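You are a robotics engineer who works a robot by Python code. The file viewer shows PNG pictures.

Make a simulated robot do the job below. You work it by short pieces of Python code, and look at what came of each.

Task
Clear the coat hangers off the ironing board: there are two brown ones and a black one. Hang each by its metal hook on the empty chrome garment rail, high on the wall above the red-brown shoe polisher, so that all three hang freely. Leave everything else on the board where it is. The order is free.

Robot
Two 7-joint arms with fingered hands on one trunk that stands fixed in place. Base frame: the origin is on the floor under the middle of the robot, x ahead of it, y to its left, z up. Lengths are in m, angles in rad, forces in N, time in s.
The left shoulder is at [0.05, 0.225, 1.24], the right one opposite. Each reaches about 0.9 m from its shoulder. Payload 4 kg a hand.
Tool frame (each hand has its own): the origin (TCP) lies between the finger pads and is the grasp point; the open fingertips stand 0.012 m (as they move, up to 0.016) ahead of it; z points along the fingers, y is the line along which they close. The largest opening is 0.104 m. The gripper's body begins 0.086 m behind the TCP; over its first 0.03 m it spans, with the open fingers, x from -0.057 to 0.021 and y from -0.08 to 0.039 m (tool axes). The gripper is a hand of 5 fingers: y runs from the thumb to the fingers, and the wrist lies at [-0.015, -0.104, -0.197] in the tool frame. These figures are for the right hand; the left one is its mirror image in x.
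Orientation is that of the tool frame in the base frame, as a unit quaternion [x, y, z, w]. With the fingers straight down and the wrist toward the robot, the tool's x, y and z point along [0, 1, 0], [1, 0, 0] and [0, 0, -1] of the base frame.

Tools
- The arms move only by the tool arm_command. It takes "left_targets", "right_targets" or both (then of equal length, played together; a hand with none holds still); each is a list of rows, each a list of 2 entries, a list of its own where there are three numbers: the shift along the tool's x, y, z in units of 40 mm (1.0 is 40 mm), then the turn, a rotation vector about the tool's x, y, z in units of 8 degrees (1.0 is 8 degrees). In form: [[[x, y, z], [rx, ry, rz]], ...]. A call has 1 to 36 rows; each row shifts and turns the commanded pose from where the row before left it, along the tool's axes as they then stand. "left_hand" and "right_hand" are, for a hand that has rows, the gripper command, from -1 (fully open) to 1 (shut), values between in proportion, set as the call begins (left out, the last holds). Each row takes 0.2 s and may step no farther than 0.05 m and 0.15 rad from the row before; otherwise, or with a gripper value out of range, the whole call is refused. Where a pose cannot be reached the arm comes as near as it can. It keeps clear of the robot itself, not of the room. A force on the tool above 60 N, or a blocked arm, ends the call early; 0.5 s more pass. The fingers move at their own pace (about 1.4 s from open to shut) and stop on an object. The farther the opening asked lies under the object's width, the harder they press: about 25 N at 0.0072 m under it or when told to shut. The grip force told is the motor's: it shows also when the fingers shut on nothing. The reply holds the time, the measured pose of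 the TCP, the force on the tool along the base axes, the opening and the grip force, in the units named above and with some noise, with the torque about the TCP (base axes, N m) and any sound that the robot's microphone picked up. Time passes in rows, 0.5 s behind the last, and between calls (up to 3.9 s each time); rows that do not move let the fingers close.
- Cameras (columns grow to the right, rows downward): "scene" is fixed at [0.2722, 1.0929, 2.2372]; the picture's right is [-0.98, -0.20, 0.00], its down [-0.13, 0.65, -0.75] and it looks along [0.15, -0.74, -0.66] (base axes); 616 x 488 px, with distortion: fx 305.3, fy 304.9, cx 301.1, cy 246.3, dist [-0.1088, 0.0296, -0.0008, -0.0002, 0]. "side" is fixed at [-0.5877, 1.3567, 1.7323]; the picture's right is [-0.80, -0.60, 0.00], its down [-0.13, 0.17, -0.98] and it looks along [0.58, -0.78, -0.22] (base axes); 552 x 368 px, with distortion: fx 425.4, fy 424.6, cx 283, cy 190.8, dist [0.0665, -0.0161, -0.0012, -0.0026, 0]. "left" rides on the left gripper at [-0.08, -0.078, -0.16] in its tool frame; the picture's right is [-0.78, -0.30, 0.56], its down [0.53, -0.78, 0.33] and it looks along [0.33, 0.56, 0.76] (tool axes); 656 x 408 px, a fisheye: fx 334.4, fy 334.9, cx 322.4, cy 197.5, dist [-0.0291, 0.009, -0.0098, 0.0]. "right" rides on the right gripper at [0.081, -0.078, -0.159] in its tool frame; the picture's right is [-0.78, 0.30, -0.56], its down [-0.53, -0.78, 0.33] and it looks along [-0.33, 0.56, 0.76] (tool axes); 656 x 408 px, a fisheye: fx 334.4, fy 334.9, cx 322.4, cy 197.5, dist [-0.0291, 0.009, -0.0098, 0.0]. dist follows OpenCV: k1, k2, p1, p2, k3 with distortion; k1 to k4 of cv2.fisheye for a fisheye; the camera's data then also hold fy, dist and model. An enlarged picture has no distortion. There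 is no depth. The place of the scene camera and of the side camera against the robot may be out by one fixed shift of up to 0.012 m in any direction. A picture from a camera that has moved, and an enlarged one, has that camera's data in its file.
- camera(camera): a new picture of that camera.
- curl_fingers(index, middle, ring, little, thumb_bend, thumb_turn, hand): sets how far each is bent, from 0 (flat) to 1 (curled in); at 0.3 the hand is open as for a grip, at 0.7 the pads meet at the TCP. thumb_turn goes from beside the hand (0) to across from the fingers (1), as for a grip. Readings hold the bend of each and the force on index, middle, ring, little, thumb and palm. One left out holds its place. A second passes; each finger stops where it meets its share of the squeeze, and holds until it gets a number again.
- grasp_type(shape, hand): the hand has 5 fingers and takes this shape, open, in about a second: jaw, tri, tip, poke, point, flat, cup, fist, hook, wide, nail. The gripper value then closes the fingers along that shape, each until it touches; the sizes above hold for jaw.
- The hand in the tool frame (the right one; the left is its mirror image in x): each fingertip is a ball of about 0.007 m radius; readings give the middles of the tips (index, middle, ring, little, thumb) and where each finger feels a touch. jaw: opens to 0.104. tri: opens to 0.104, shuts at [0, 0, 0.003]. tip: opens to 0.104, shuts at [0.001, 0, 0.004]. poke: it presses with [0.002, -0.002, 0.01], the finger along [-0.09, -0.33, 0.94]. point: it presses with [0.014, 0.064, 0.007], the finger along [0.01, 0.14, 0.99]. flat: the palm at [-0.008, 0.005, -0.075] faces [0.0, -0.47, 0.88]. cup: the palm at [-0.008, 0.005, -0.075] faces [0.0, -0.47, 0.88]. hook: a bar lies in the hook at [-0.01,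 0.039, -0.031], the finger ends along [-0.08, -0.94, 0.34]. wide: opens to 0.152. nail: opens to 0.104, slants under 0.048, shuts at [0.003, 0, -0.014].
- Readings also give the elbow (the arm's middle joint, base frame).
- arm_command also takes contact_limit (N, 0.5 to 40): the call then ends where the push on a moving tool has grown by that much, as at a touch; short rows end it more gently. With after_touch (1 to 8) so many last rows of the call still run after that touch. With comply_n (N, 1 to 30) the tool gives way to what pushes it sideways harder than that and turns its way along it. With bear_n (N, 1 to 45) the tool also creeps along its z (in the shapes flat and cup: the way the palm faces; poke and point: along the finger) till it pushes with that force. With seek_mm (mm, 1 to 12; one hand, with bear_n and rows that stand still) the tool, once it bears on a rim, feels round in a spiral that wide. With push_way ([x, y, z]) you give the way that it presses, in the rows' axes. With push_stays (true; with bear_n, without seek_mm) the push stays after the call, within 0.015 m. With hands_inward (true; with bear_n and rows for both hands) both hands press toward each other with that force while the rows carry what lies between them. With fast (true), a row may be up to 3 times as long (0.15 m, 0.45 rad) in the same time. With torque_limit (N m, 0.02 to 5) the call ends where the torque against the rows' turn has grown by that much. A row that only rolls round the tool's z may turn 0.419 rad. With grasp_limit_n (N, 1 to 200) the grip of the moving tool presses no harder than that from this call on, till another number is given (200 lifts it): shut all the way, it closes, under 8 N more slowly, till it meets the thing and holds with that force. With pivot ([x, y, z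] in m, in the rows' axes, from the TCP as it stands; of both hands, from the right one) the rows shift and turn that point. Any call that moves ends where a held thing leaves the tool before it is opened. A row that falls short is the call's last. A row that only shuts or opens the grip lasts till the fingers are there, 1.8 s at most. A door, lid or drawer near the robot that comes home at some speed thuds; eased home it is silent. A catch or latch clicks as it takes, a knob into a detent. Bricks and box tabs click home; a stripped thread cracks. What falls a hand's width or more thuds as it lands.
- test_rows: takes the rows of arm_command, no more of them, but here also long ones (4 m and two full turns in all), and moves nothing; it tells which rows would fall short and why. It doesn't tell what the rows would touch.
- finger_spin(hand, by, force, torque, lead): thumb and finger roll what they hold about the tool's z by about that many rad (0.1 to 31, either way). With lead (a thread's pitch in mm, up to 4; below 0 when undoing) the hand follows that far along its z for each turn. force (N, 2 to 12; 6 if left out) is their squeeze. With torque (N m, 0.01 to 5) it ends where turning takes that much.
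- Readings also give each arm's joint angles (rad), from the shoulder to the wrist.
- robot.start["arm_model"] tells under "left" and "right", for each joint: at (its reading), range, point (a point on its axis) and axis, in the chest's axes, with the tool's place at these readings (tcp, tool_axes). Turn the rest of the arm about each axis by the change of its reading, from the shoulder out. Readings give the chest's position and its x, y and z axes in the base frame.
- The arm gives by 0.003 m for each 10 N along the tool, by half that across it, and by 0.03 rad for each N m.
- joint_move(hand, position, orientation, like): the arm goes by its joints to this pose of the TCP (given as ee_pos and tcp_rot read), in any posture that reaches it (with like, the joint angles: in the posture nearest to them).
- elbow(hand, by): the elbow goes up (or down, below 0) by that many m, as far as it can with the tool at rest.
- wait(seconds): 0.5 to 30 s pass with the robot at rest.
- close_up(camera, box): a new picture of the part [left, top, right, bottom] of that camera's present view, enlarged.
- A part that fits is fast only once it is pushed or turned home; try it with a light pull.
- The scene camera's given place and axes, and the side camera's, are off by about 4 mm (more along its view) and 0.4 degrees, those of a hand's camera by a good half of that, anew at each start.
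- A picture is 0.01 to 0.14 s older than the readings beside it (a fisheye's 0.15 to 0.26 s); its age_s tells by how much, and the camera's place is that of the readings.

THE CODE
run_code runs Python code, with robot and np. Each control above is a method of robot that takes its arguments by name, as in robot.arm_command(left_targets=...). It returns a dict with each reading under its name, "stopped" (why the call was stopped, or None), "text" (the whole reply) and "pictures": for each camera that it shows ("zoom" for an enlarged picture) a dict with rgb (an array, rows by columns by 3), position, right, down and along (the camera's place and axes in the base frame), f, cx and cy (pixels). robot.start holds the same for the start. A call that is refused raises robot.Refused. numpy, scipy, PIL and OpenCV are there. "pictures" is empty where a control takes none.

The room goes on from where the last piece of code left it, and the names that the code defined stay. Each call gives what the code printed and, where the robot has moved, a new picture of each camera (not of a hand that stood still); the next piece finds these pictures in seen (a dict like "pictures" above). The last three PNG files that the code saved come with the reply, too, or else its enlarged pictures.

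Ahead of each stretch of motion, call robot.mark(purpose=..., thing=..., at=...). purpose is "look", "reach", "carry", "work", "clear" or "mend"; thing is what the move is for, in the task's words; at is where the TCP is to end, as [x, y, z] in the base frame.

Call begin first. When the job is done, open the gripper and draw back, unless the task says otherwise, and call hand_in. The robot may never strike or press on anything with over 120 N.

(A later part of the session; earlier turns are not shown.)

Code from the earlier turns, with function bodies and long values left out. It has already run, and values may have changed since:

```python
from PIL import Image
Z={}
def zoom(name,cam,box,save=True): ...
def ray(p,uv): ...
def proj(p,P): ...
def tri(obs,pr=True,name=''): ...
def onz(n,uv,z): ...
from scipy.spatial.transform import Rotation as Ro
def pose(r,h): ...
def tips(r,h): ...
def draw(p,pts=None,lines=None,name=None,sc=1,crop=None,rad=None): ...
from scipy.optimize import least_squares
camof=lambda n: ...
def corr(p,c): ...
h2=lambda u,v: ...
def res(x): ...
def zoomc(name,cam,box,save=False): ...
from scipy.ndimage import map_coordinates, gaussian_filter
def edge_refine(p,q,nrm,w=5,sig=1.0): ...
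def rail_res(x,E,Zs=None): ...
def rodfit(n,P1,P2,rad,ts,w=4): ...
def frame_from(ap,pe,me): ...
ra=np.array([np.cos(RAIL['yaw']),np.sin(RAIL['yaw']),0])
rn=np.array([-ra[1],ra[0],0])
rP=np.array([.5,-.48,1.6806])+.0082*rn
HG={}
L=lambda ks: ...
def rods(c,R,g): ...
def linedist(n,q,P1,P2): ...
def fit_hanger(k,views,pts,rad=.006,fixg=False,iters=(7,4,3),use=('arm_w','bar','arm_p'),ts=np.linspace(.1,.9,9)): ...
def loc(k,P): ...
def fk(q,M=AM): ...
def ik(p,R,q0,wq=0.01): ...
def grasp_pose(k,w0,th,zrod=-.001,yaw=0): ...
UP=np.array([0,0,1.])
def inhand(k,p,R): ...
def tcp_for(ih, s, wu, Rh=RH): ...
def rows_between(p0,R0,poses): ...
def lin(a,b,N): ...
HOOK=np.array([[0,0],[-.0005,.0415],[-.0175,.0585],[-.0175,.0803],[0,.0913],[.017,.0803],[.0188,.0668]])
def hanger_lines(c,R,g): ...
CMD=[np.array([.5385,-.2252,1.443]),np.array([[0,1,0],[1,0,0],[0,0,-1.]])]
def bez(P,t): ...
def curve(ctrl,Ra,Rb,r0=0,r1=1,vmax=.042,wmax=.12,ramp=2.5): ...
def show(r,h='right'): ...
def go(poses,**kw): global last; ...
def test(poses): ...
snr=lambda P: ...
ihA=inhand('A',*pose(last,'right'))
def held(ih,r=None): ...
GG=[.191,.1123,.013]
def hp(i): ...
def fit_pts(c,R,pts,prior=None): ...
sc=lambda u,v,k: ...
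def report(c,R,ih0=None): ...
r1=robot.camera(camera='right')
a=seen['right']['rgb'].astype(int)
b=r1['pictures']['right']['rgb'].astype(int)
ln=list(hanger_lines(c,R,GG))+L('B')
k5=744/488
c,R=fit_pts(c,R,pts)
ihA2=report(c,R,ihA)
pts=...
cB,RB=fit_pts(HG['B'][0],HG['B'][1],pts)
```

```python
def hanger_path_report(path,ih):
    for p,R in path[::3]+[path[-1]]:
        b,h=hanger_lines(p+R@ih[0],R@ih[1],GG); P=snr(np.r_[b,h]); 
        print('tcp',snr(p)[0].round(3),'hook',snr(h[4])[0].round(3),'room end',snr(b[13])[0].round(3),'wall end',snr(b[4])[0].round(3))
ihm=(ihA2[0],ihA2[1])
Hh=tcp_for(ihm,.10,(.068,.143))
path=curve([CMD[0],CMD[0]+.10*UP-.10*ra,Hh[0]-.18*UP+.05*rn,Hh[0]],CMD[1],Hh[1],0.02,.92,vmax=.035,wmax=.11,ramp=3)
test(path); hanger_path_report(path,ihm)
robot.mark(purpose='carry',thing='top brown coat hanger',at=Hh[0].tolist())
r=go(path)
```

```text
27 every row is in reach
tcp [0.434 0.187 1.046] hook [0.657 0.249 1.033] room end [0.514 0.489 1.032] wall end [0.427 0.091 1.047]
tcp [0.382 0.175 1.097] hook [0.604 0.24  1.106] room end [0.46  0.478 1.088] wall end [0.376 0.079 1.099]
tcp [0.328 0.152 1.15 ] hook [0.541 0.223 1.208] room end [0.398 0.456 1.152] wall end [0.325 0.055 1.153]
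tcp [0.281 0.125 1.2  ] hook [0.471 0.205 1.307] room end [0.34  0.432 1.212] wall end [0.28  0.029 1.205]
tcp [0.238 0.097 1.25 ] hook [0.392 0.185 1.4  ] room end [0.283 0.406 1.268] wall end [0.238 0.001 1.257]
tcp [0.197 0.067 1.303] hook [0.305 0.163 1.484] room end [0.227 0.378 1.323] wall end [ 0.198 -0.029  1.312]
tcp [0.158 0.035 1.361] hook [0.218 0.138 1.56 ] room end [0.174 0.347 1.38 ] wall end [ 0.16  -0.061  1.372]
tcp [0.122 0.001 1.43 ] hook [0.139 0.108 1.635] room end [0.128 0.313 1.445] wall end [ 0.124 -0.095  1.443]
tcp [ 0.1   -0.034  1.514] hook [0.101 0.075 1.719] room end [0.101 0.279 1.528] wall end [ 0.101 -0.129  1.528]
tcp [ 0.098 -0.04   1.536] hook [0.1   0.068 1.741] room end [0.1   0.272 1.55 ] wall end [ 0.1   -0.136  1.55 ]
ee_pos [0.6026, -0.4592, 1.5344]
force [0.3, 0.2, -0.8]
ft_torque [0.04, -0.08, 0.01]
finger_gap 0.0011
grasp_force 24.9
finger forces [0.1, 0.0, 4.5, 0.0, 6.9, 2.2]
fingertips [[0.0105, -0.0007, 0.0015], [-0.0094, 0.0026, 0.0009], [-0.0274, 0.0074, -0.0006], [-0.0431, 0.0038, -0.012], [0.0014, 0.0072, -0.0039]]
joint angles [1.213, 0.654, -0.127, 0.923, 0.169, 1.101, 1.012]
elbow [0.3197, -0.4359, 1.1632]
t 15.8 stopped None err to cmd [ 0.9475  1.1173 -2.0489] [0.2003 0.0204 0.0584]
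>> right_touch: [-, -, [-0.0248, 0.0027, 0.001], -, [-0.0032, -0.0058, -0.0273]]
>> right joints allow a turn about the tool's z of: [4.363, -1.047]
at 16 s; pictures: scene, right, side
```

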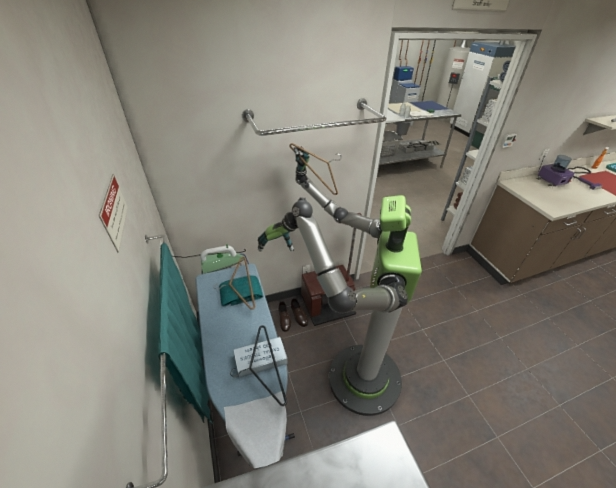

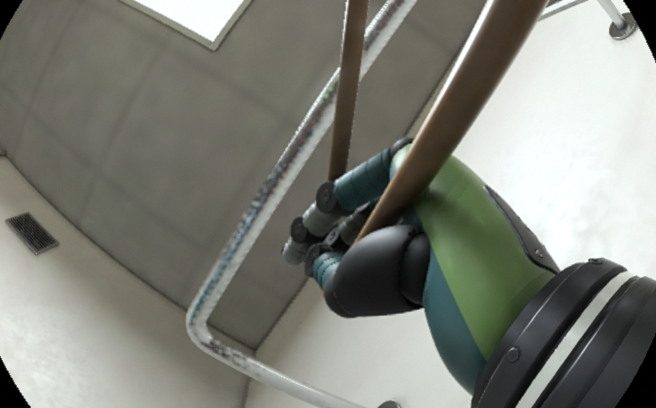

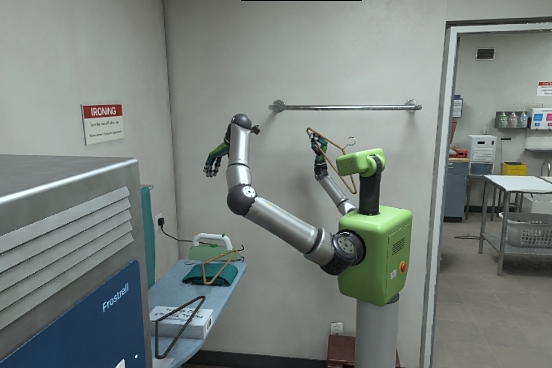

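```python
zoomc('d_m1','side',[290,115,400,200]); zoomc('s_m1','scene',[275,135,355,205]); zoomc('r_m1','right',[250,20,530,330])
tp=tips(last,'right')
draw(Z['d_m1'],tp,None,'a',sc=2,rad=.007);draw(Z['s_m1'],tp,None,'b',sc=2,rad=.007);draw(Z['r_m1'],tp,None,'c',sc=1.5,rad=.007)
print(last['text'])
```

```text
time: 15.8
left_ee_pos: [0.5387, 0.2249, 1.4429]
left_tcp_rot: [0.707, 0.707, 0.0, -0.001]
left_force: [0.1, -1.2, 0.4]
left_ft_torque: [0.01, 0.0, 0.01]
left_finger_gap: 0.1035
left_grasp_force: 0.0
left_shape: jaw
left_bend: [0.3, 0.3, 0.3, 0.3, 0.3, 0.97]
left_finger forces: [0.0, 0.0, 0.1, 0.0, 0.1, 0.0]
left_fingertips: [[-0.0056, 0.0568, 0.003], [0.0104, 0.0587, 0.0047], [0.0281, 0.0605, 0.0003], [0.0432, 0.0565, -0.0183], [0.0002, -0.0594, 0.0022]]
left_joint angles: [2.292, 0.677, -1.429, 1.356, -1.553, 1.766, -2.457]
left_elbow: [0.2615, 0.428, 1.4273]
right_ee_pos: [0.6026, -0.4592, 1.5344]
right_tcp_rot: [0.091, 0.365, 0.789, 0.485]
right_force: [0.3, 0.2, -0.8]
right_ft_torque: [0.04, -0.08, 0.01]
right_finger_gap: 0.0011
right_grasp_force: 24.9
right_shape: jaw
right_bend: [0.72, 0.72, 0.7, 0.71, 0.75, 1.0]
right_finger forces: [0.1, 0.0, 4.5, 0.0, 6.9, 2.2]
right_fingertips: [[0.0105, -0.0007, 0.0015], [-0.0094, 0.0026, 0.0009], [-0.0274, 0.0074, -0.0006], [-0.0431, 0.0038, -0.012], [0.0014, 0.0072, -0.0039]]
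right_touch: [-, -, [-0.0248, 0.0027, 0.001], -, [-0.0032, -0.0058, -0.0273]]
right_joint angles: [1.213, 0.654, -0.127, 0.923, 0.169, 1.101, 1.012]
right_elbow: [0.3197, -0.4359, 1.1632]
right joints allow a turn about the tool's z of: [4.363, -1.047]
chest position: [-0.0002, -0.0001, 1.2405]
chest axes: [[1.0, 0.0, 0.0], [0.0, 1.0, 0.0], [0.0, 0.0, 1.0]]
at 16 s; pictures: a.png, b.png, c.png
```

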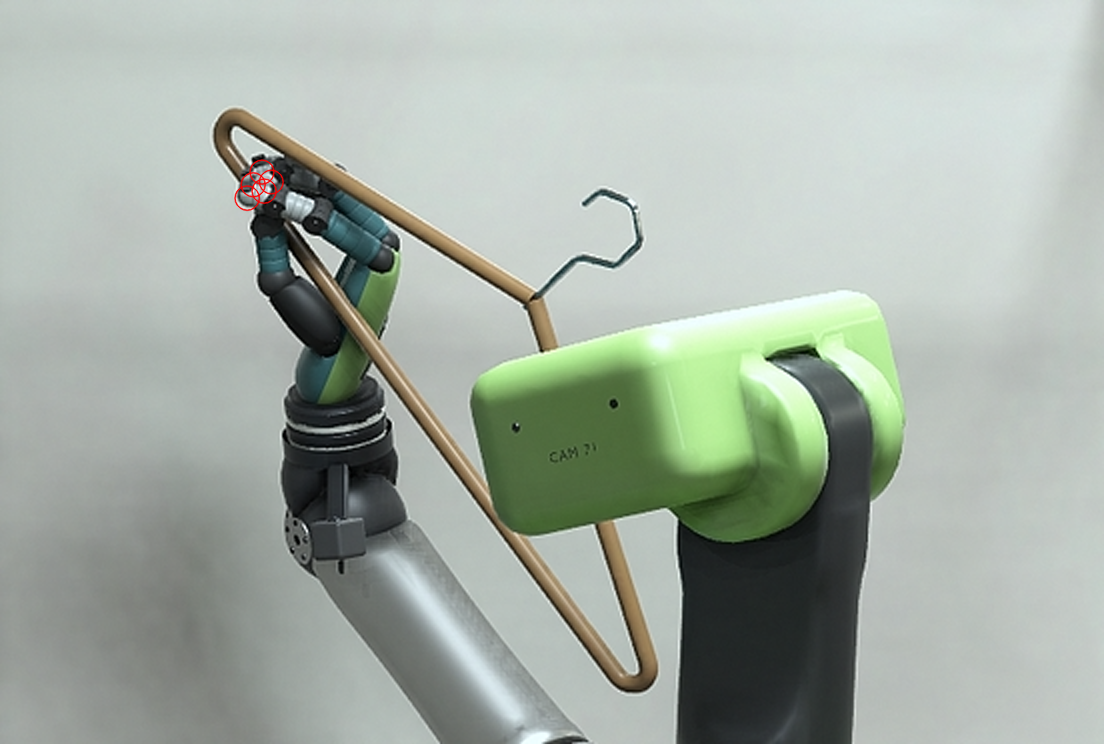

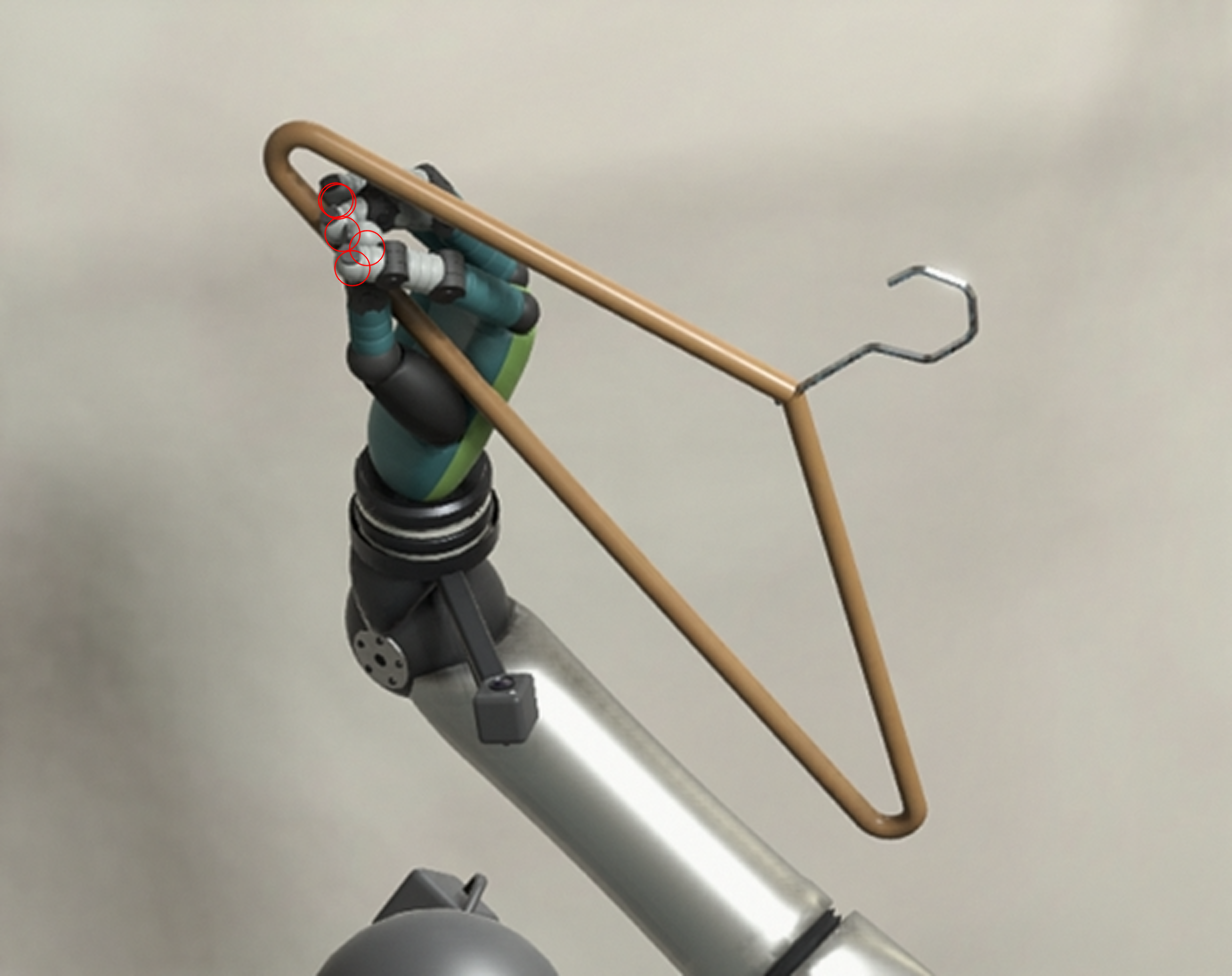

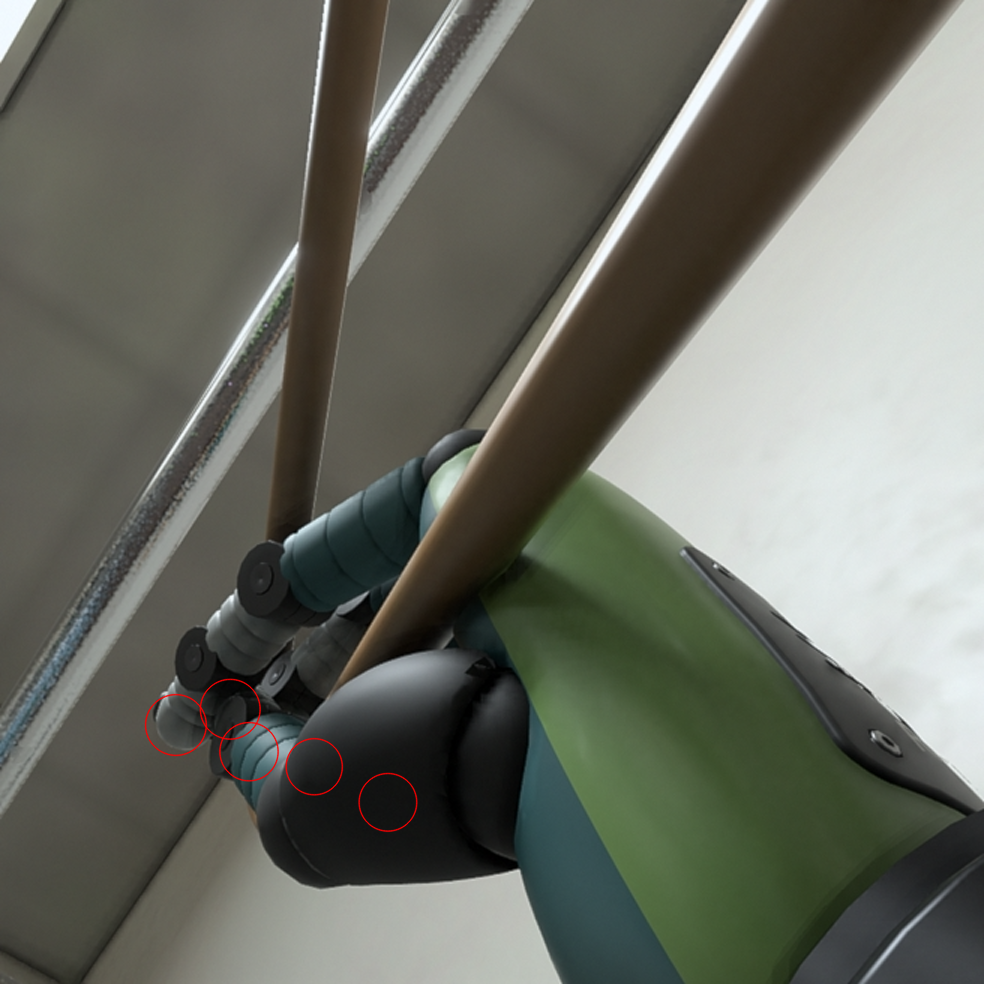

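```python
def edge_fit(c,R,views,pts,iters=(6,4,3),rad=.0055,ts=np.linspace(.05,.95,19),skip=lambda n,a,t:False,wp=1.0):
    for w in iters:
        Ed=[]
        for n in views:
            for a,(P1,P2) in rods(c,R,GG).items():
                tt=[t for t in ts if not skip(n,a,t) and (P1+(P2-P1)*t-Z[n]['position'])@Z[n]['along']>.03]
                Ed+=[(a,)+e for e in rodfit(n,P1,P2,rad,tt,w)]
        def f(x):
            c2=c+x[:3];R2=R@Ro.from_rotvec(x[3:]).as_matrix(); rd=rods(c2,R2,GG)
            r=[(linedist(n,q,*rd[a])-rad)*700 for a,n,q in Ed]
            for n,uv,i in pts:
                o,d=ray(Z[n],uv);v=c2+R2@hp(i)-o;r+=list((v-d*(v@d))*wp*(400 if i in('p','m') else 1000))
            return np.array(r)
        s=least_squares(f,np.zeros(6),loss='soft_l1',f_scale=.7,x_scale=.01)
        c,R=c+s.x[:3],R@Ro.from_rotvec(s.x[3:]).as_matrix()
    print('edges',len(Ed),'med',np.median(abs(s.fun)).round(2)); return c,R
ps=[(793,394),(873,347),(928,360),(972,335),(971,289),(921,269),(890,283)]
pd=[(535,301),(578,259),(614,266),(640,242),(635,205),(602,191),(584,205)]
pts=[('s_m1',h2(*q),i) for i,q in enumerate(ps)]+[('d_m1',h2(*q),i) for i,q in enumerate(pd)]+[('s_m1',h2(283,140),'m'),('s_m1',h2(905,822),'p'),('d_m1',h2(227,124),'m'),('d_m1',h2(642,680),'p')]
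P_={i:tri({n:uv for n,uv,j in pts if j==i},name=str(i)) for i in (0,'m','p')}
R=frame_from(P_[0],P_['p'],P_['m']); c=P_[0]-R[:,1]*GG[1]
c,R=fit_pts(c,R,pts); ihA3=report(c,R,ihA2)
print('bar in tool',ihA3[0],ihA3[1].T)
zoomc('r_m2','right',[250,20,530,330]); zoomc('s_m2','scene',[275,135,355,205])
ln=list(hanger_lines(c,R,GG)); 
def dense(l,k=12): return np.concatenate([np.linspace(a,b,k) for a,b in zip(l[:-1],l[1:])])
def vis(n,l): l=dense(l); return l[(l-Z[n]['position'])@Z[n]['along']>.03]
draw(Z['r_m2'],None,[vis('r_m2',ln[0]),np.array([rP+.3*ra,rP-.1*ra])],'c',sc=1.5); draw(Z['s_m2'],None,ln,'b',sc=2)
print(np.abs(Z['s_m2']['rgb'].astype(int)-Z['s_m1']['rgb']).mean())
```

```text
0 [ 0.4215 -0.4731  1.4834] res mm [np.float64(0.2), np.float64(0.2)]
m [ 0.6314 -0.4773  1.5716] res mm [np.float64(0.3), np.float64(0.3)]
p [ 0.3641 -0.5071  1.269 ] res mm [np.float64(0.1), np.float64(0.1)]
len 0.4048530649258528 h 0.10077770560099052 off -0.0018013059069334713
pt rms 0.45
bar middle snr [[-0.0003 -0.022   1.4123]] 
axes in (s,n,z): [[0.614, -0.246, 0.75], [-0.569, 0.522, 0.636], [-0.548, -0.817, 0.18]] 
tcp in hanger [ 0.1575  0.0114 -0.0183]
turned in hand (tool axes, deg) [-24.8046  73.5011   3.6908]
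bar in tool [ 0.0475 -0.0052 -0.1516] [[-0.4256  0.0185  0.9047]
 [ 0.4009  0.9002  0.1702]
 [-0.8113  0.4351 -0.3906]]
0.8012849513874104
at 16 s; pictures: c.png, b.png
```

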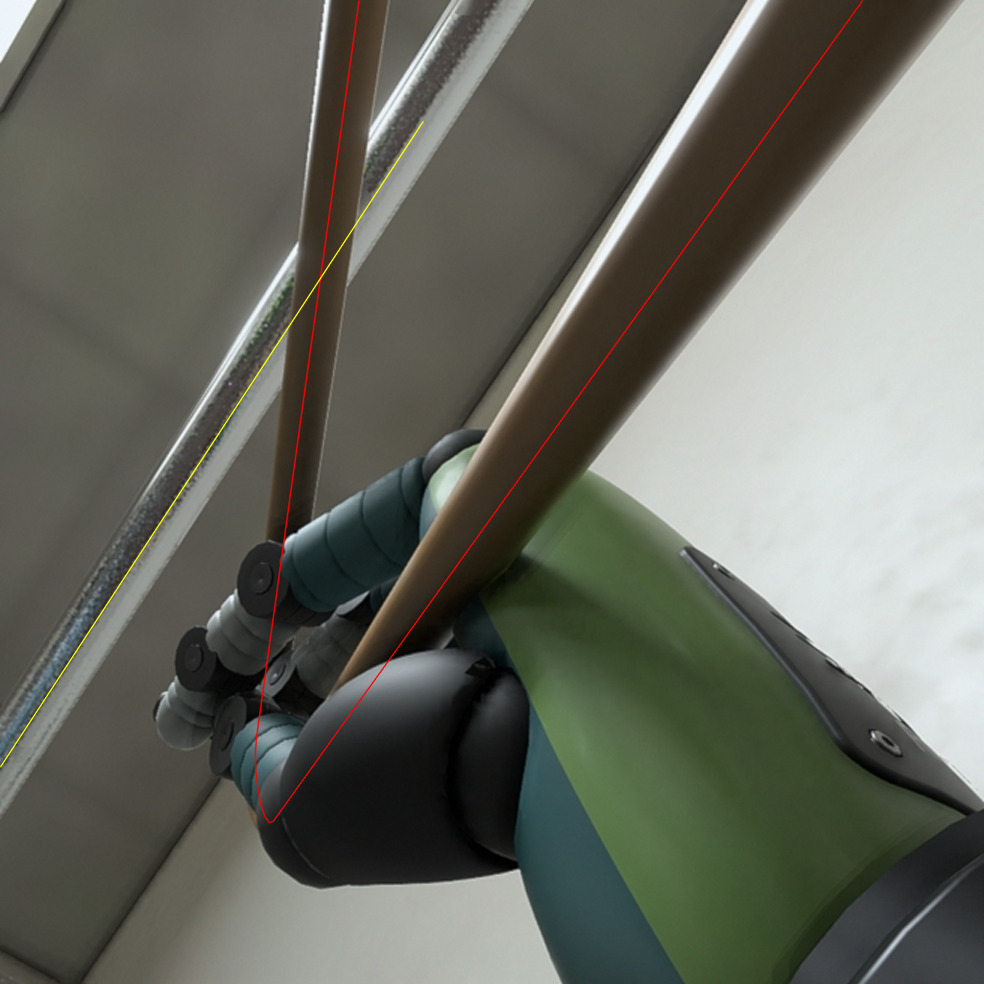

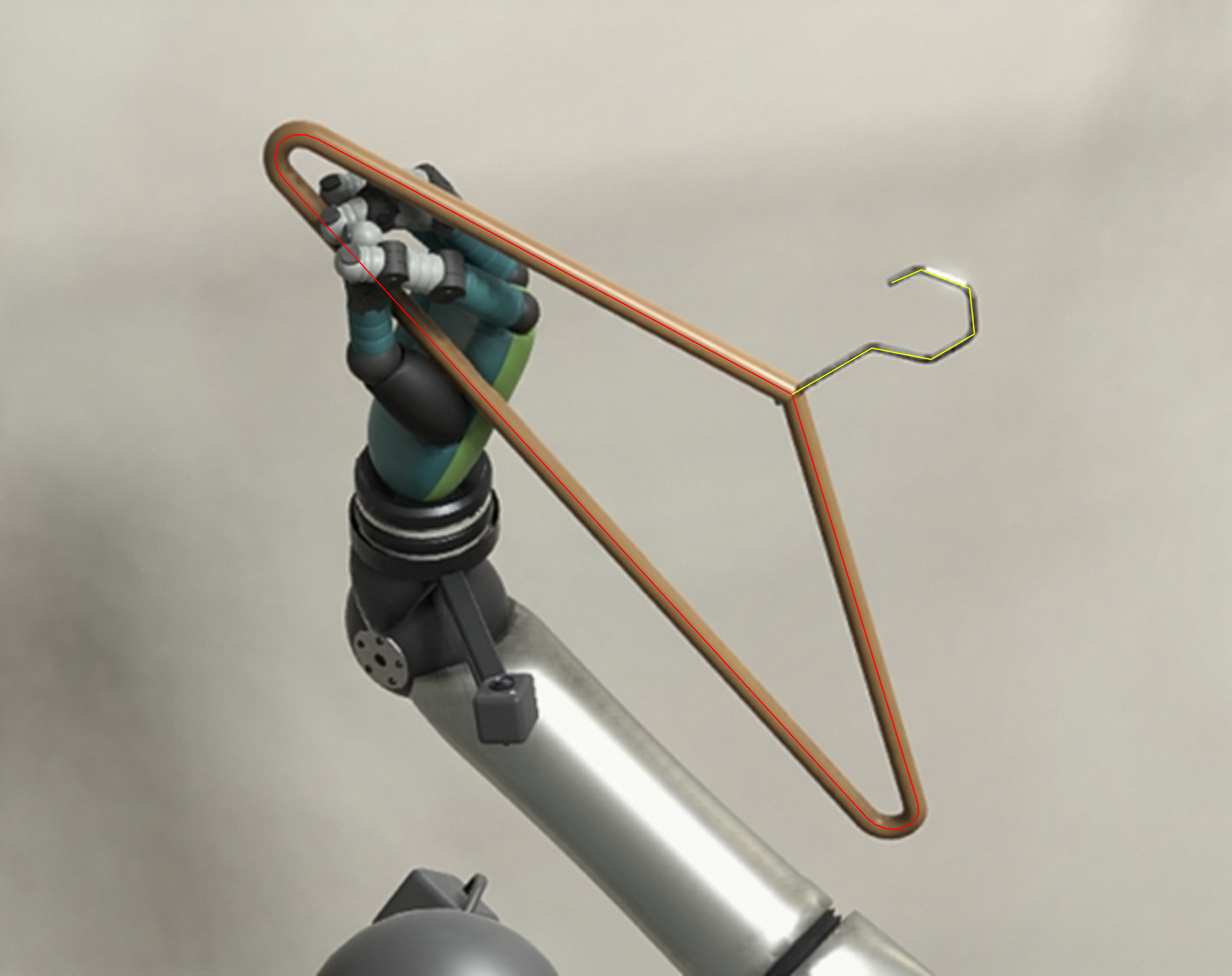

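```python
def clear_report(path,ih,q0=None,step=2):
    q=np.array(q0 if q0 is not None else last['right_joint angles'])
    for i,(p,R) in enumerate(path):
        q,e=ik(p,R,q)
        if i%step and i<len(path)-1: continue
        _,_,J,_=fk(q)
        b,h=hanger_lines(p+R@ih[0],R@ih[1],GG); P=np.r_[dense(b),dense(h)]; Q=snr(P)
        dr=np.hypot(Q[:,1],Q[:,2]-rP[2]).min()
        a,b_=J[3],J[5]; t=np.clip((P-a)@(b_-a)/((b_-a)@(b_-a)),0,1); df=np.linalg.norm(P-(a+t[:,None]*(b_-a)),axis=1).min()
        g=(R@ih[1]).T@-UP
        print(i,'tcp',snr(p)[0].round(3),'hook',snr(h[4])[0].round(3),'rail',dr.round(3),'forearm',df.round(3),'nmin',Q[:,1].min().round(2),'g',g.round(2),'q',q.round(2),round(e,3))
Hh=tcp_for(ihA3,.12,(.062,.146))
path=curve([CMD[0],(CMD[0]+Hh[0])/2+.01*rn,Hh[0]],CMD[1],Hh[1],0,1,vmax=.02,wmax=.08,ramp=3)
test(path); clear_report(path,ihA3)
```

```text
19 every row is in reach
0 tcp [ 0.1   -0.042  1.537] hook [-0.115  0.084  1.545] rail 0.119 forearm 0.068 nmin -0.07 g [-0.75 -0.64 -0.18] q [ 1.22  0.65 -0.13  0.91  0.16  1.1   1.01] 0.0
2 tcp [ 0.106 -0.047  1.538] hook [-0.098  0.094  1.561] rail 0.124 forearm 0.08 nmin -0.08 g [-0.71 -0.69 -0.13] q [ 1.17  0.64 -0.09  1.01  0.17  0.96  0.92] 0.0
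4 tcp [ 0.11  -0.053  1.539] hook [-0.073  0.11   1.586] rail 0.127 forearm 0.117 nmin -0.09 g [-0.64 -0.76 -0.07] q [1.08 0.61 0.   1.18 0.18 0.73 0.78] 0.0
6 tcp [ 0.114 -0.057  1.54 ] hook [-0.045  0.12   1.612] rail 0.124 forearm 0.125 nmin -0.1 g [-0.56 -0.83 -0.02] q [1.03 0.54 0.1  1.31 0.16 0.51 0.63] 0.0
8 tcp [ 0.118 -0.062  1.541] hook [-0.016  0.125  1.638] rail 0.115 forearm 0.125 nmin -0.11 g [-0.46 -0.89  0.01] q [1.02 0.43 0.19 1.42 0.11 0.3  0.48] 0.0
10 tcp [ 0.121 -0.067  1.542] hook [0.015 0.122 1.665] rail 0.104 forearm 0.125 nmin -0.11 g [-0.36 -0.93  0.03] q [1.05 0.29 0.29 1.49 0.01 0.13 0.34] 0.0
12 tcp [ 0.125 -0.072  1.543] hook [0.047 0.113 1.69 ] rail 0.091 forearm 0.125 nmin -0.12 g [-0.24 -0.97  0.04] q [ 1.11  0.13  0.38  1.53 -0.12  0.    0.19] 0.0
14 tcp [ 0.129 -0.079  1.544] hook [0.08  0.097 1.713] rail 0.076 forearm 0.125 nmin -0.13 g [-0.13 -0.99  0.03] q [ 1.21 -0.04  0.51  1.53 -0.28 -0.06  0.05] 0.0
16 tcp [ 0.134 -0.088  1.545] hook [0.11  0.074 1.733] rail 0.061 forearm 0.125 nmin -0.13 g [-0.03 -1.    0.01] q [ 1.34 -0.19  0.67  1.49 -0.45 -0.04 -0.09] 0.0
18 tcp [ 0.138 -0.095  1.546] hook [0.12  0.062 1.738] rail 0.054 forearm 0.125 nmin -0.14 g [-0. -1. -0.] q [ 1.39 -0.22  0.73  1.44 -0.5  -0.   -0.13] 0.0
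at 16 s; pictures: scene, side
```

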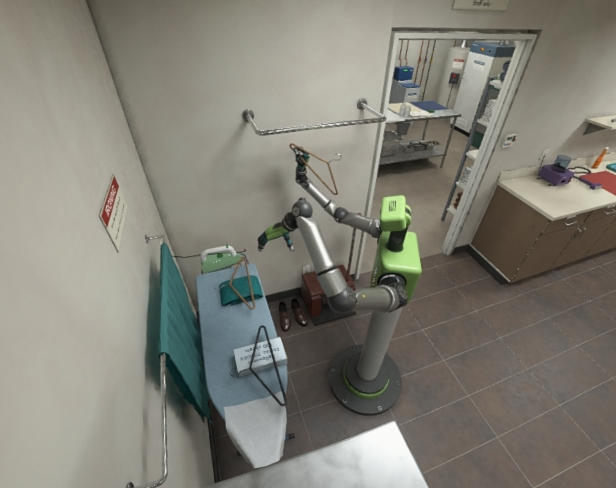

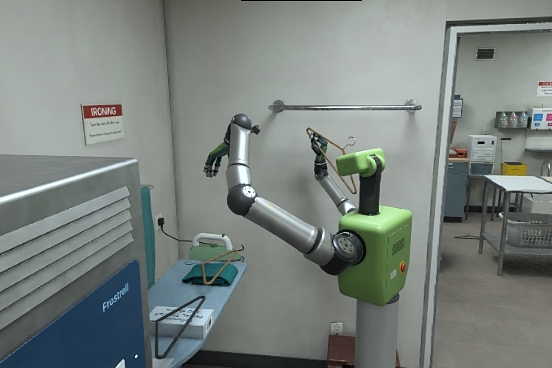

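```python
zoomc('r_rail2','right',[170,0,430,400])
robot.mark(purpose='mend',thing='top brown coat hanger',at=Hh[0].tolist())
r=go(path)
zoomc('d_h1','side',[280,80,372,142]); zoomc('s_h1','scene',[255,100,350,175])
ln=list(hanger_lines(*held(ihA3)))+[np.array([rP+.3*ra,rP-.4*ra])]
draw(Z['d_h1'],None,ln,'a',sc=2);draw(Z['s_h1'],None,ln,'b',sc=2)
```

```text
ee_pos [0.6631, -0.4885, 1.544]
force [-0.2, -0.1, -0.5]
ft_torque [-0.05, -0.05, 0.01]
finger_gap 0.0
grasp_force 24.7
finger forces [0.0, 0.2, 3.0, 0.0, 4.6, 1.5]
fingertips [[0.007, 0.0001, 0.0027], [-0.0109, 0.0025, 0.002], [-0.0265, 0.0083, -0.0005], [-0.0433, 0.0021, -0.0119], [0.0009, 0.0088, -0.0032]]
joint angles [1.384, -0.22, 0.723, 1.45, -0.443, -0.01, -0.18]
elbow [0.3923, -0.1618, 1.1933]
t 20.0 stopped None err to cmd [-0.2107  0.7543 -2.045 ] [-0.1724  0.1036  0.0099]
>> right_touch: [-, -, [-0.0271, 0.0038, 0.0001], -, [-0.0044, -0.005, -0.03]]
>> right joints allow a turn about the tool's z of: [0.349, -5.061]
at 20 s; pictures: scene, right, side, a.png, b.png
```

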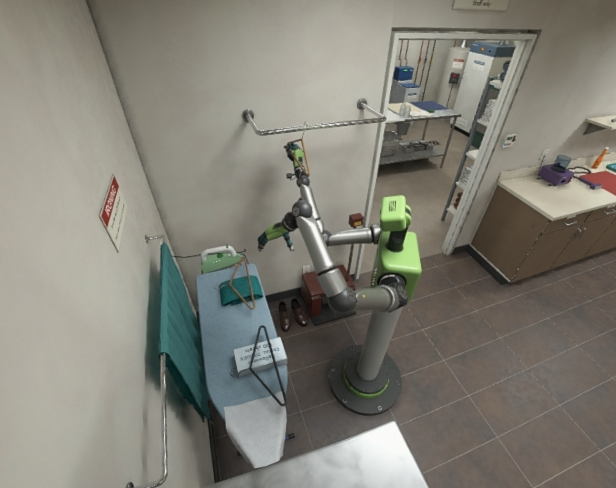

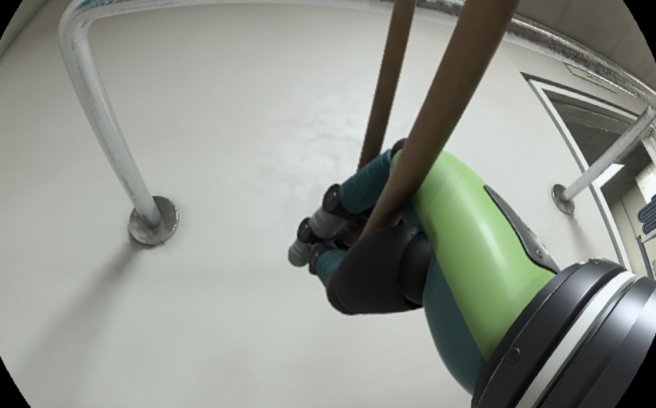

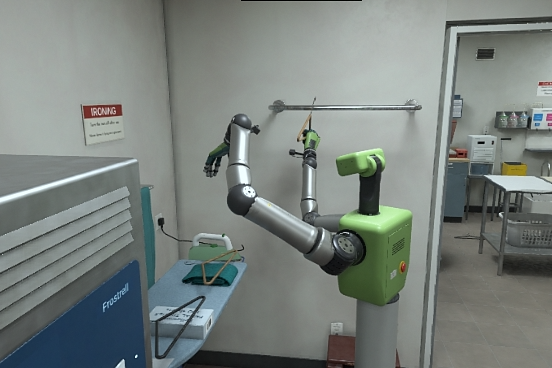

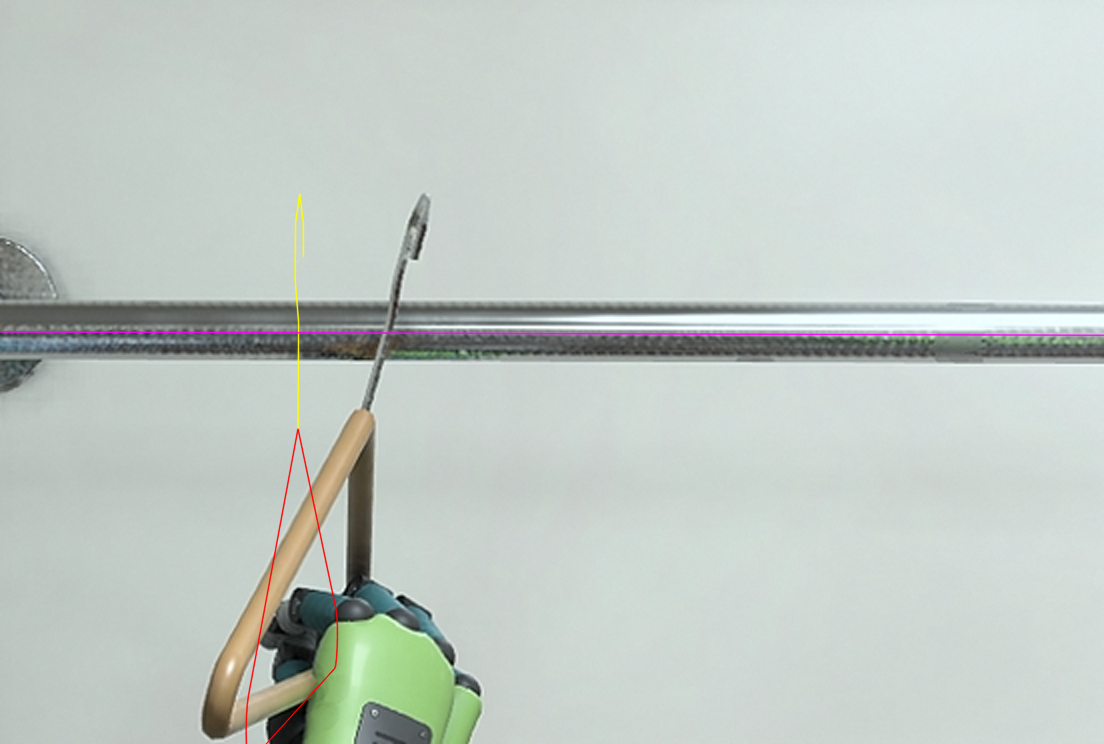

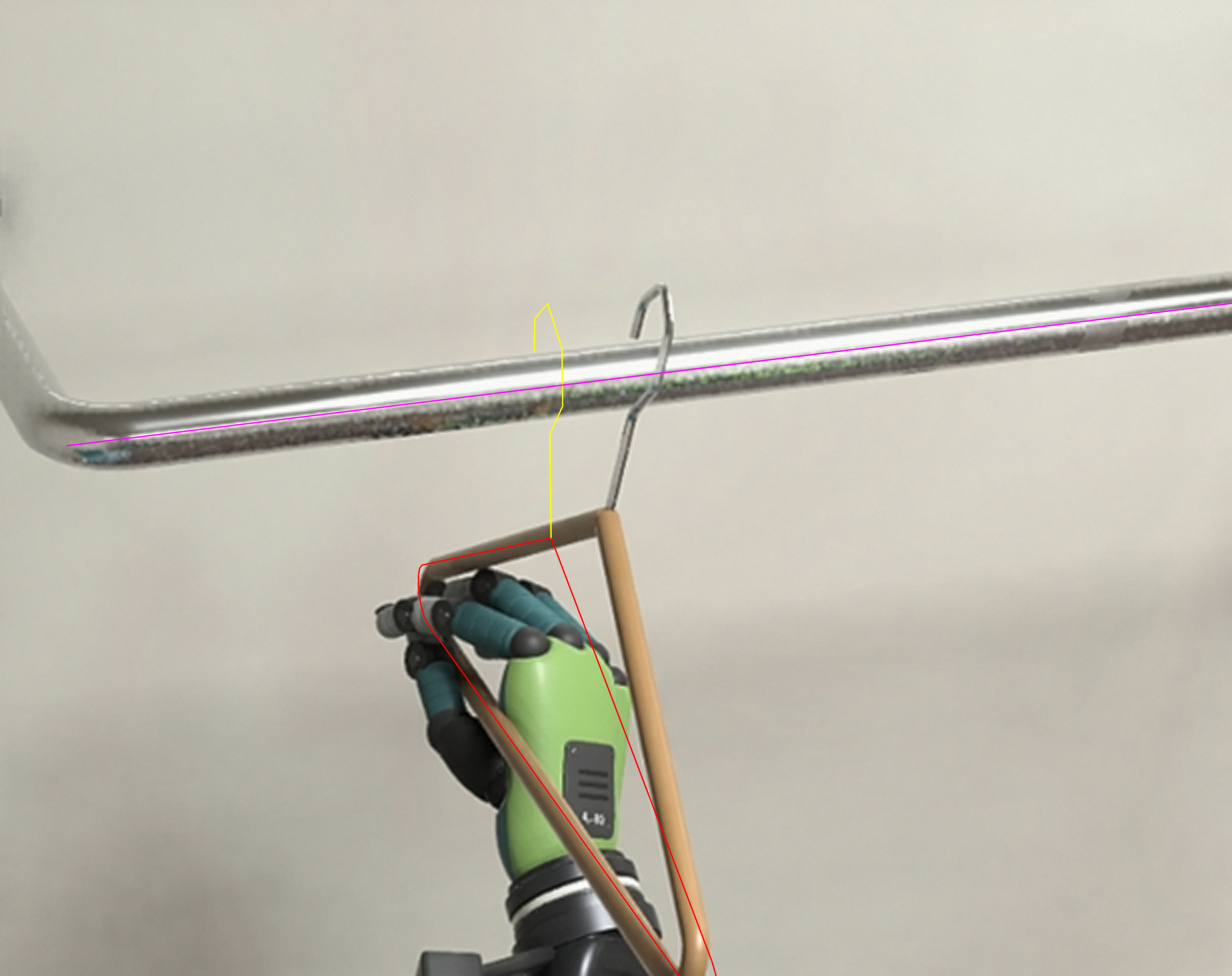

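```python
zoomc('d_h2','side',[280,92,352,140]); zoomc('s_h2','scene',[280,115,332,156]); zoomc('s_h2b','scene',[275,125,345,195]); zoomc('r_h2','right',[300,0,560,260])
draw(Z['d_h2'],None,None,'a',sc=2);draw(Z['s_h2'],None,None,'b',sc=2)
Image.fromarray(np.hstack([draw(Z['s_h2b'],sc=1)[:,60:560],draw(Z['r_h2'],sc=488/656)])).save('c.png')
```

```text
at 20 s; pictures: a.png, b.png, c.png
```

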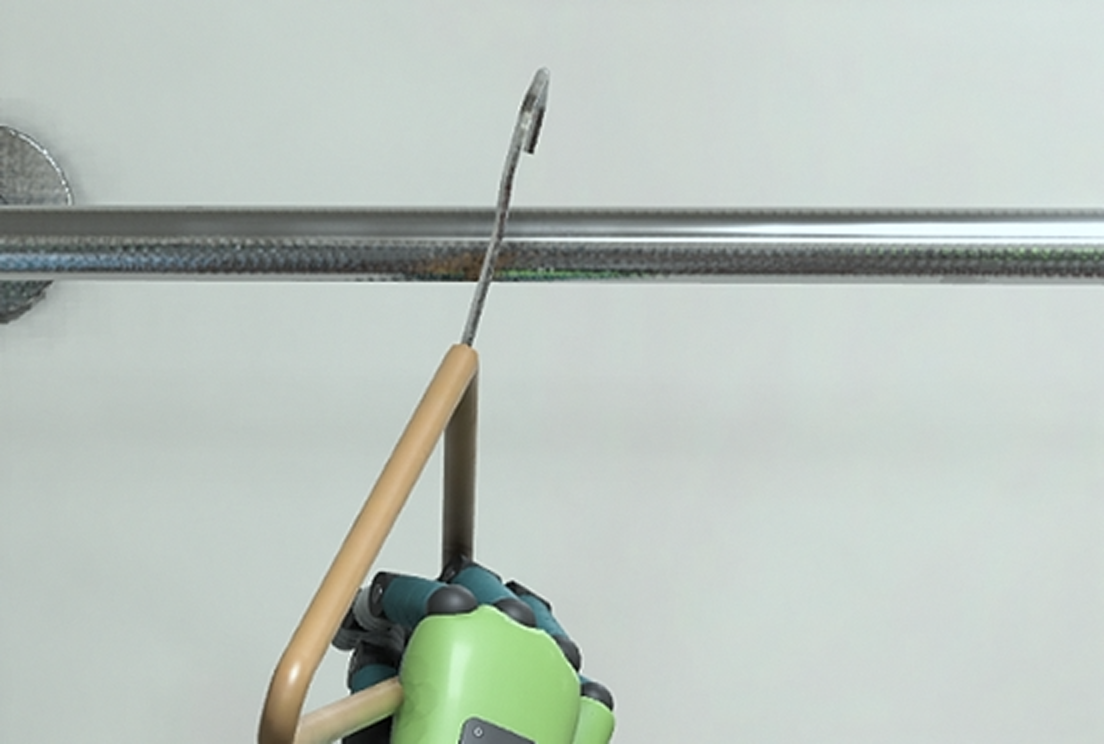

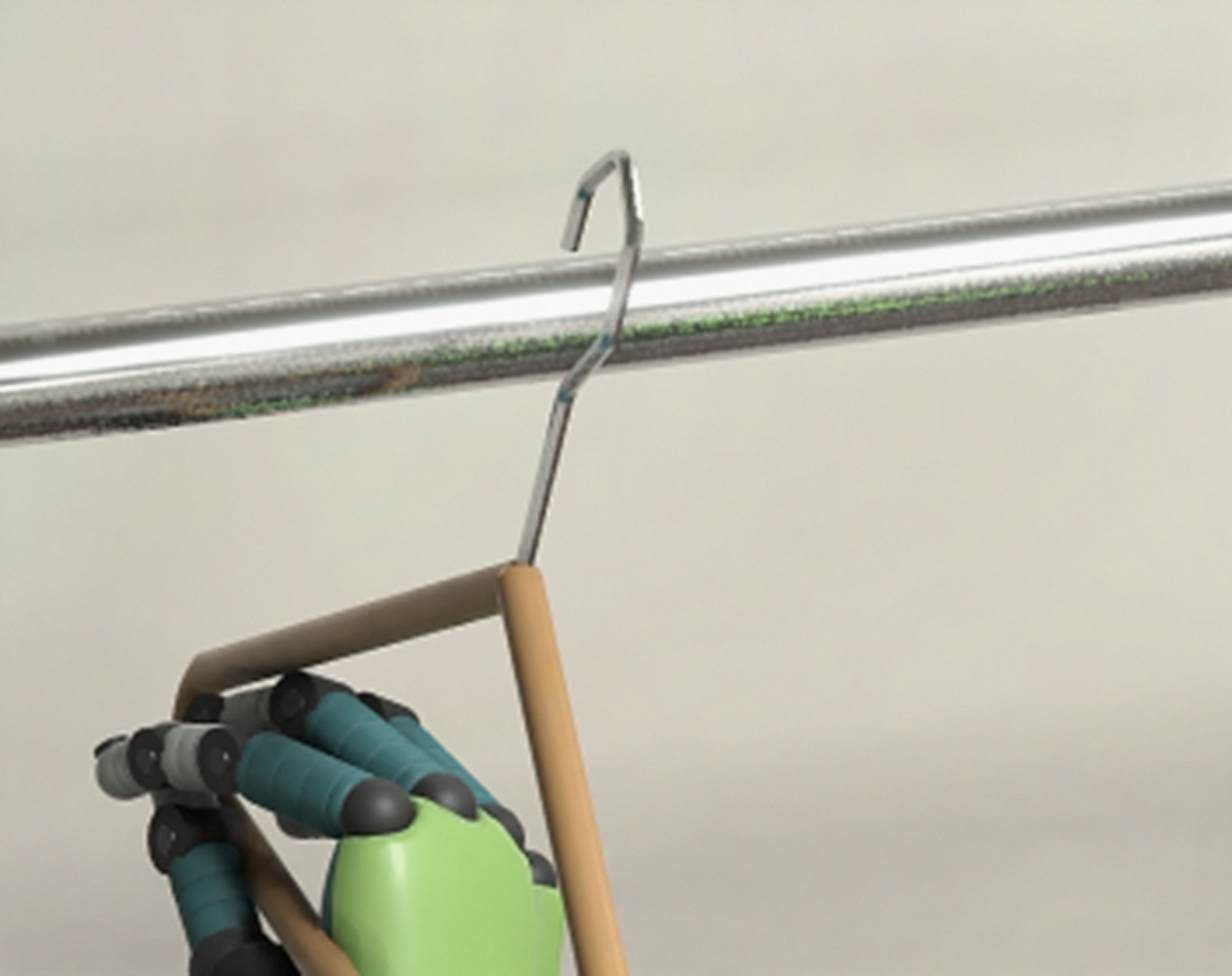

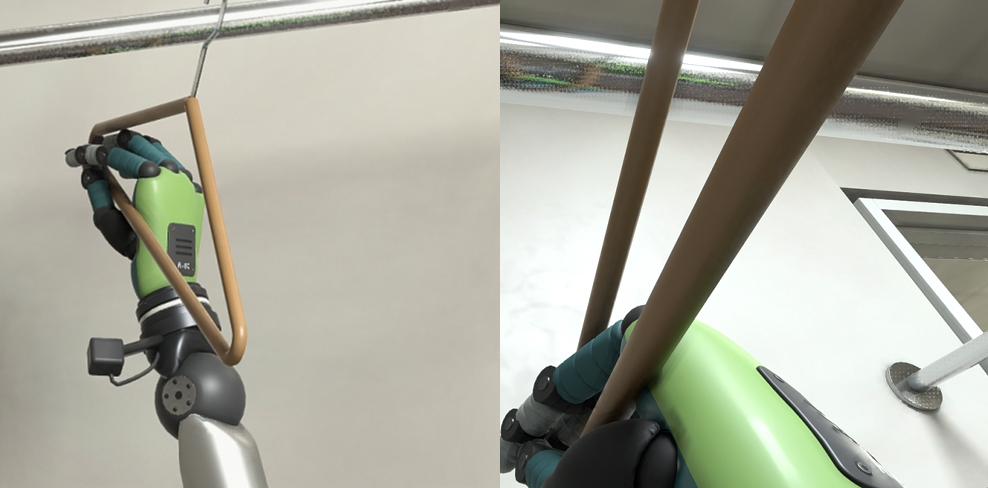

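```python
ps=[(521,588),(565,397),(606,343),(634,232),(619,157),(584,191),(569,249)]
pts=[('s_h2',h2(*q),i) for i,q in enumerate(ps)]+[('d_h2',h2(464,363),0),('d_h2',h2(543,74),4),('d_h2',h2(531,152),6),('d_h1',h2(217,718),'p'),('s_h2b',(296,340),'p')]
c,R,_=held(ihA3); c,R=fit_pts(c,R,pts); report(c,R,ihA3)
c,R=edge_fit(c,R,['s_h2b','d_h2'],pts,iters=(3,3),skip=lambda n,a,t:(a=='bar' and t>.55) or (a=='arm_w' and t>.6))
ihA4=report(c,R,ihA3); print('hook',snr(hanger_lines(c,R,GG)[1]))
def prof(n,q,nrm,w=12,l=25):
    g=Z[n]['rgb'].astype(float).mean(2); t=np.arange(-w,w+.01,1); tn=np.array([-nrm[1],nrm[0]])
    return t,np.mean([map_coordinates(g,[(q[1]+s*tn[1]+t*nrm[1]),(q[0]+s*tn[0]+t*nrm[0])],order=1,mode='nearest') for s in range(-l,l+1)],0)
for n,q,m in [('s_h2',h2(200,299),(.116,.993)),('s_h2',h2(200,424),(.122,.993)),('s_h2',h2(900,219),(.116,.993)),('s_h2',h2(900,337),(.122,.993)),('d_h2',h2(300,207),(0,1)),('d_h2',h2(300,281),(0,1))]:
    print(n,q,prof(n,q,m,5)[1].round(0))
Ef=[('s_h2',h2(200,299)),('s_h2',h2(200,424)),('s_h2',h2(900,219)),('s_h2',h2(900,337)),('d_h2',h2(300,207)),('d_h2',h2(300,281)),('d_h2',h2(800,208)),('d_h2',h2(800,282))]
s=least_squares(lambda x:rail_res([x[0],x[1],np.radians(29),x[2]],Ef),[0.008,1.68,.0125]); print(s.x,s.fun.round(1))
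rl=np.array([rP+t*ra for t in np.linspace(-.3,.3,30)])
draw(Z['r_rail2'],None,[vis('r_rail2',rl)],'a',sc=1.5);draw(Z['r_h2'],None,[vis('r_h2',rl),vis('r_h2',hanger_lines(c,R,GG)[0])],'b',sc=1.5)
draw(Z['s_h2'],None,list(hanger_lines(c,R,GG))+[rl],'c',sc=2)
```

```text
pt rms 0.68
bar middle snr [[0.1223 0.0567 1.537 ]] 
axes in (s,n,z): [[-0.054, -0.998, -0.017], [-0.25, -0.003, 0.968], [-0.967, 0.056, -0.249]] 
tcp in hanger [ 0.1502  0.0032 -0.0259]
turned in hand (tool axes, deg) [-6.9749 -2.9077 12.9516]
edges 158 med 0.21
bar middle snr [[0.125  0.0613 1.5382]] 
axes in (s,n,z): [[-0.04, -0.999, -0.034], [-0.263, -0.022, 0.964], [-0.964, 0.047, -0.262]] 
tcp in hanger [ 0.1551  0.0055 -0.0219]
turned in hand (tool axes, deg) [-6.1735 -2.7489 14.1881]
hook [[0.0954 0.0588 1.6465]
 [0.0845 0.0584 1.6865]
 [0.0807 0.075  1.7035]
 [0.0749 0.0745 1.7245]
 [0.0713 0.0568 1.7346]
 [0.0736 0.0401 1.7234]
 [0.0771 0.0386 1.7103]]
s_h2 (99.75, 149.25) [201. 201. 201. 202. 202. 198. 189. 179. 176. 182. 185.]
s_h2 (99.75, 211.75) [ 72.  66.  67.  80. 113. 162. 198. 206. 202. 200. 200.]
s_h2 (449.75, 109.25) [210. 210. 211. 210. 205. 196. 192. 199. 207. 200. 180.]
s_h2 (449.75, 168.25) [ 95. 119. 145. 161. 172. 188. 204. 210. 210. 209. 209.]
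d_h2 (149.75, 103.25) [203. 203. 204. 204. 186. 156. 133. 105.  85.  85.  88.]
d_h2 (149.75, 140.25) [ 68. 104. 141. 149. 144. 168. 211. 205. 202. 203. 202.]
[0.009  1.6812 0.012 ] [ 0.9  0.4  0.   0.5 -0.5 -0.3 -0.4 -0.6]
at 20 s; pictures: a.png, b.png, c.png
```

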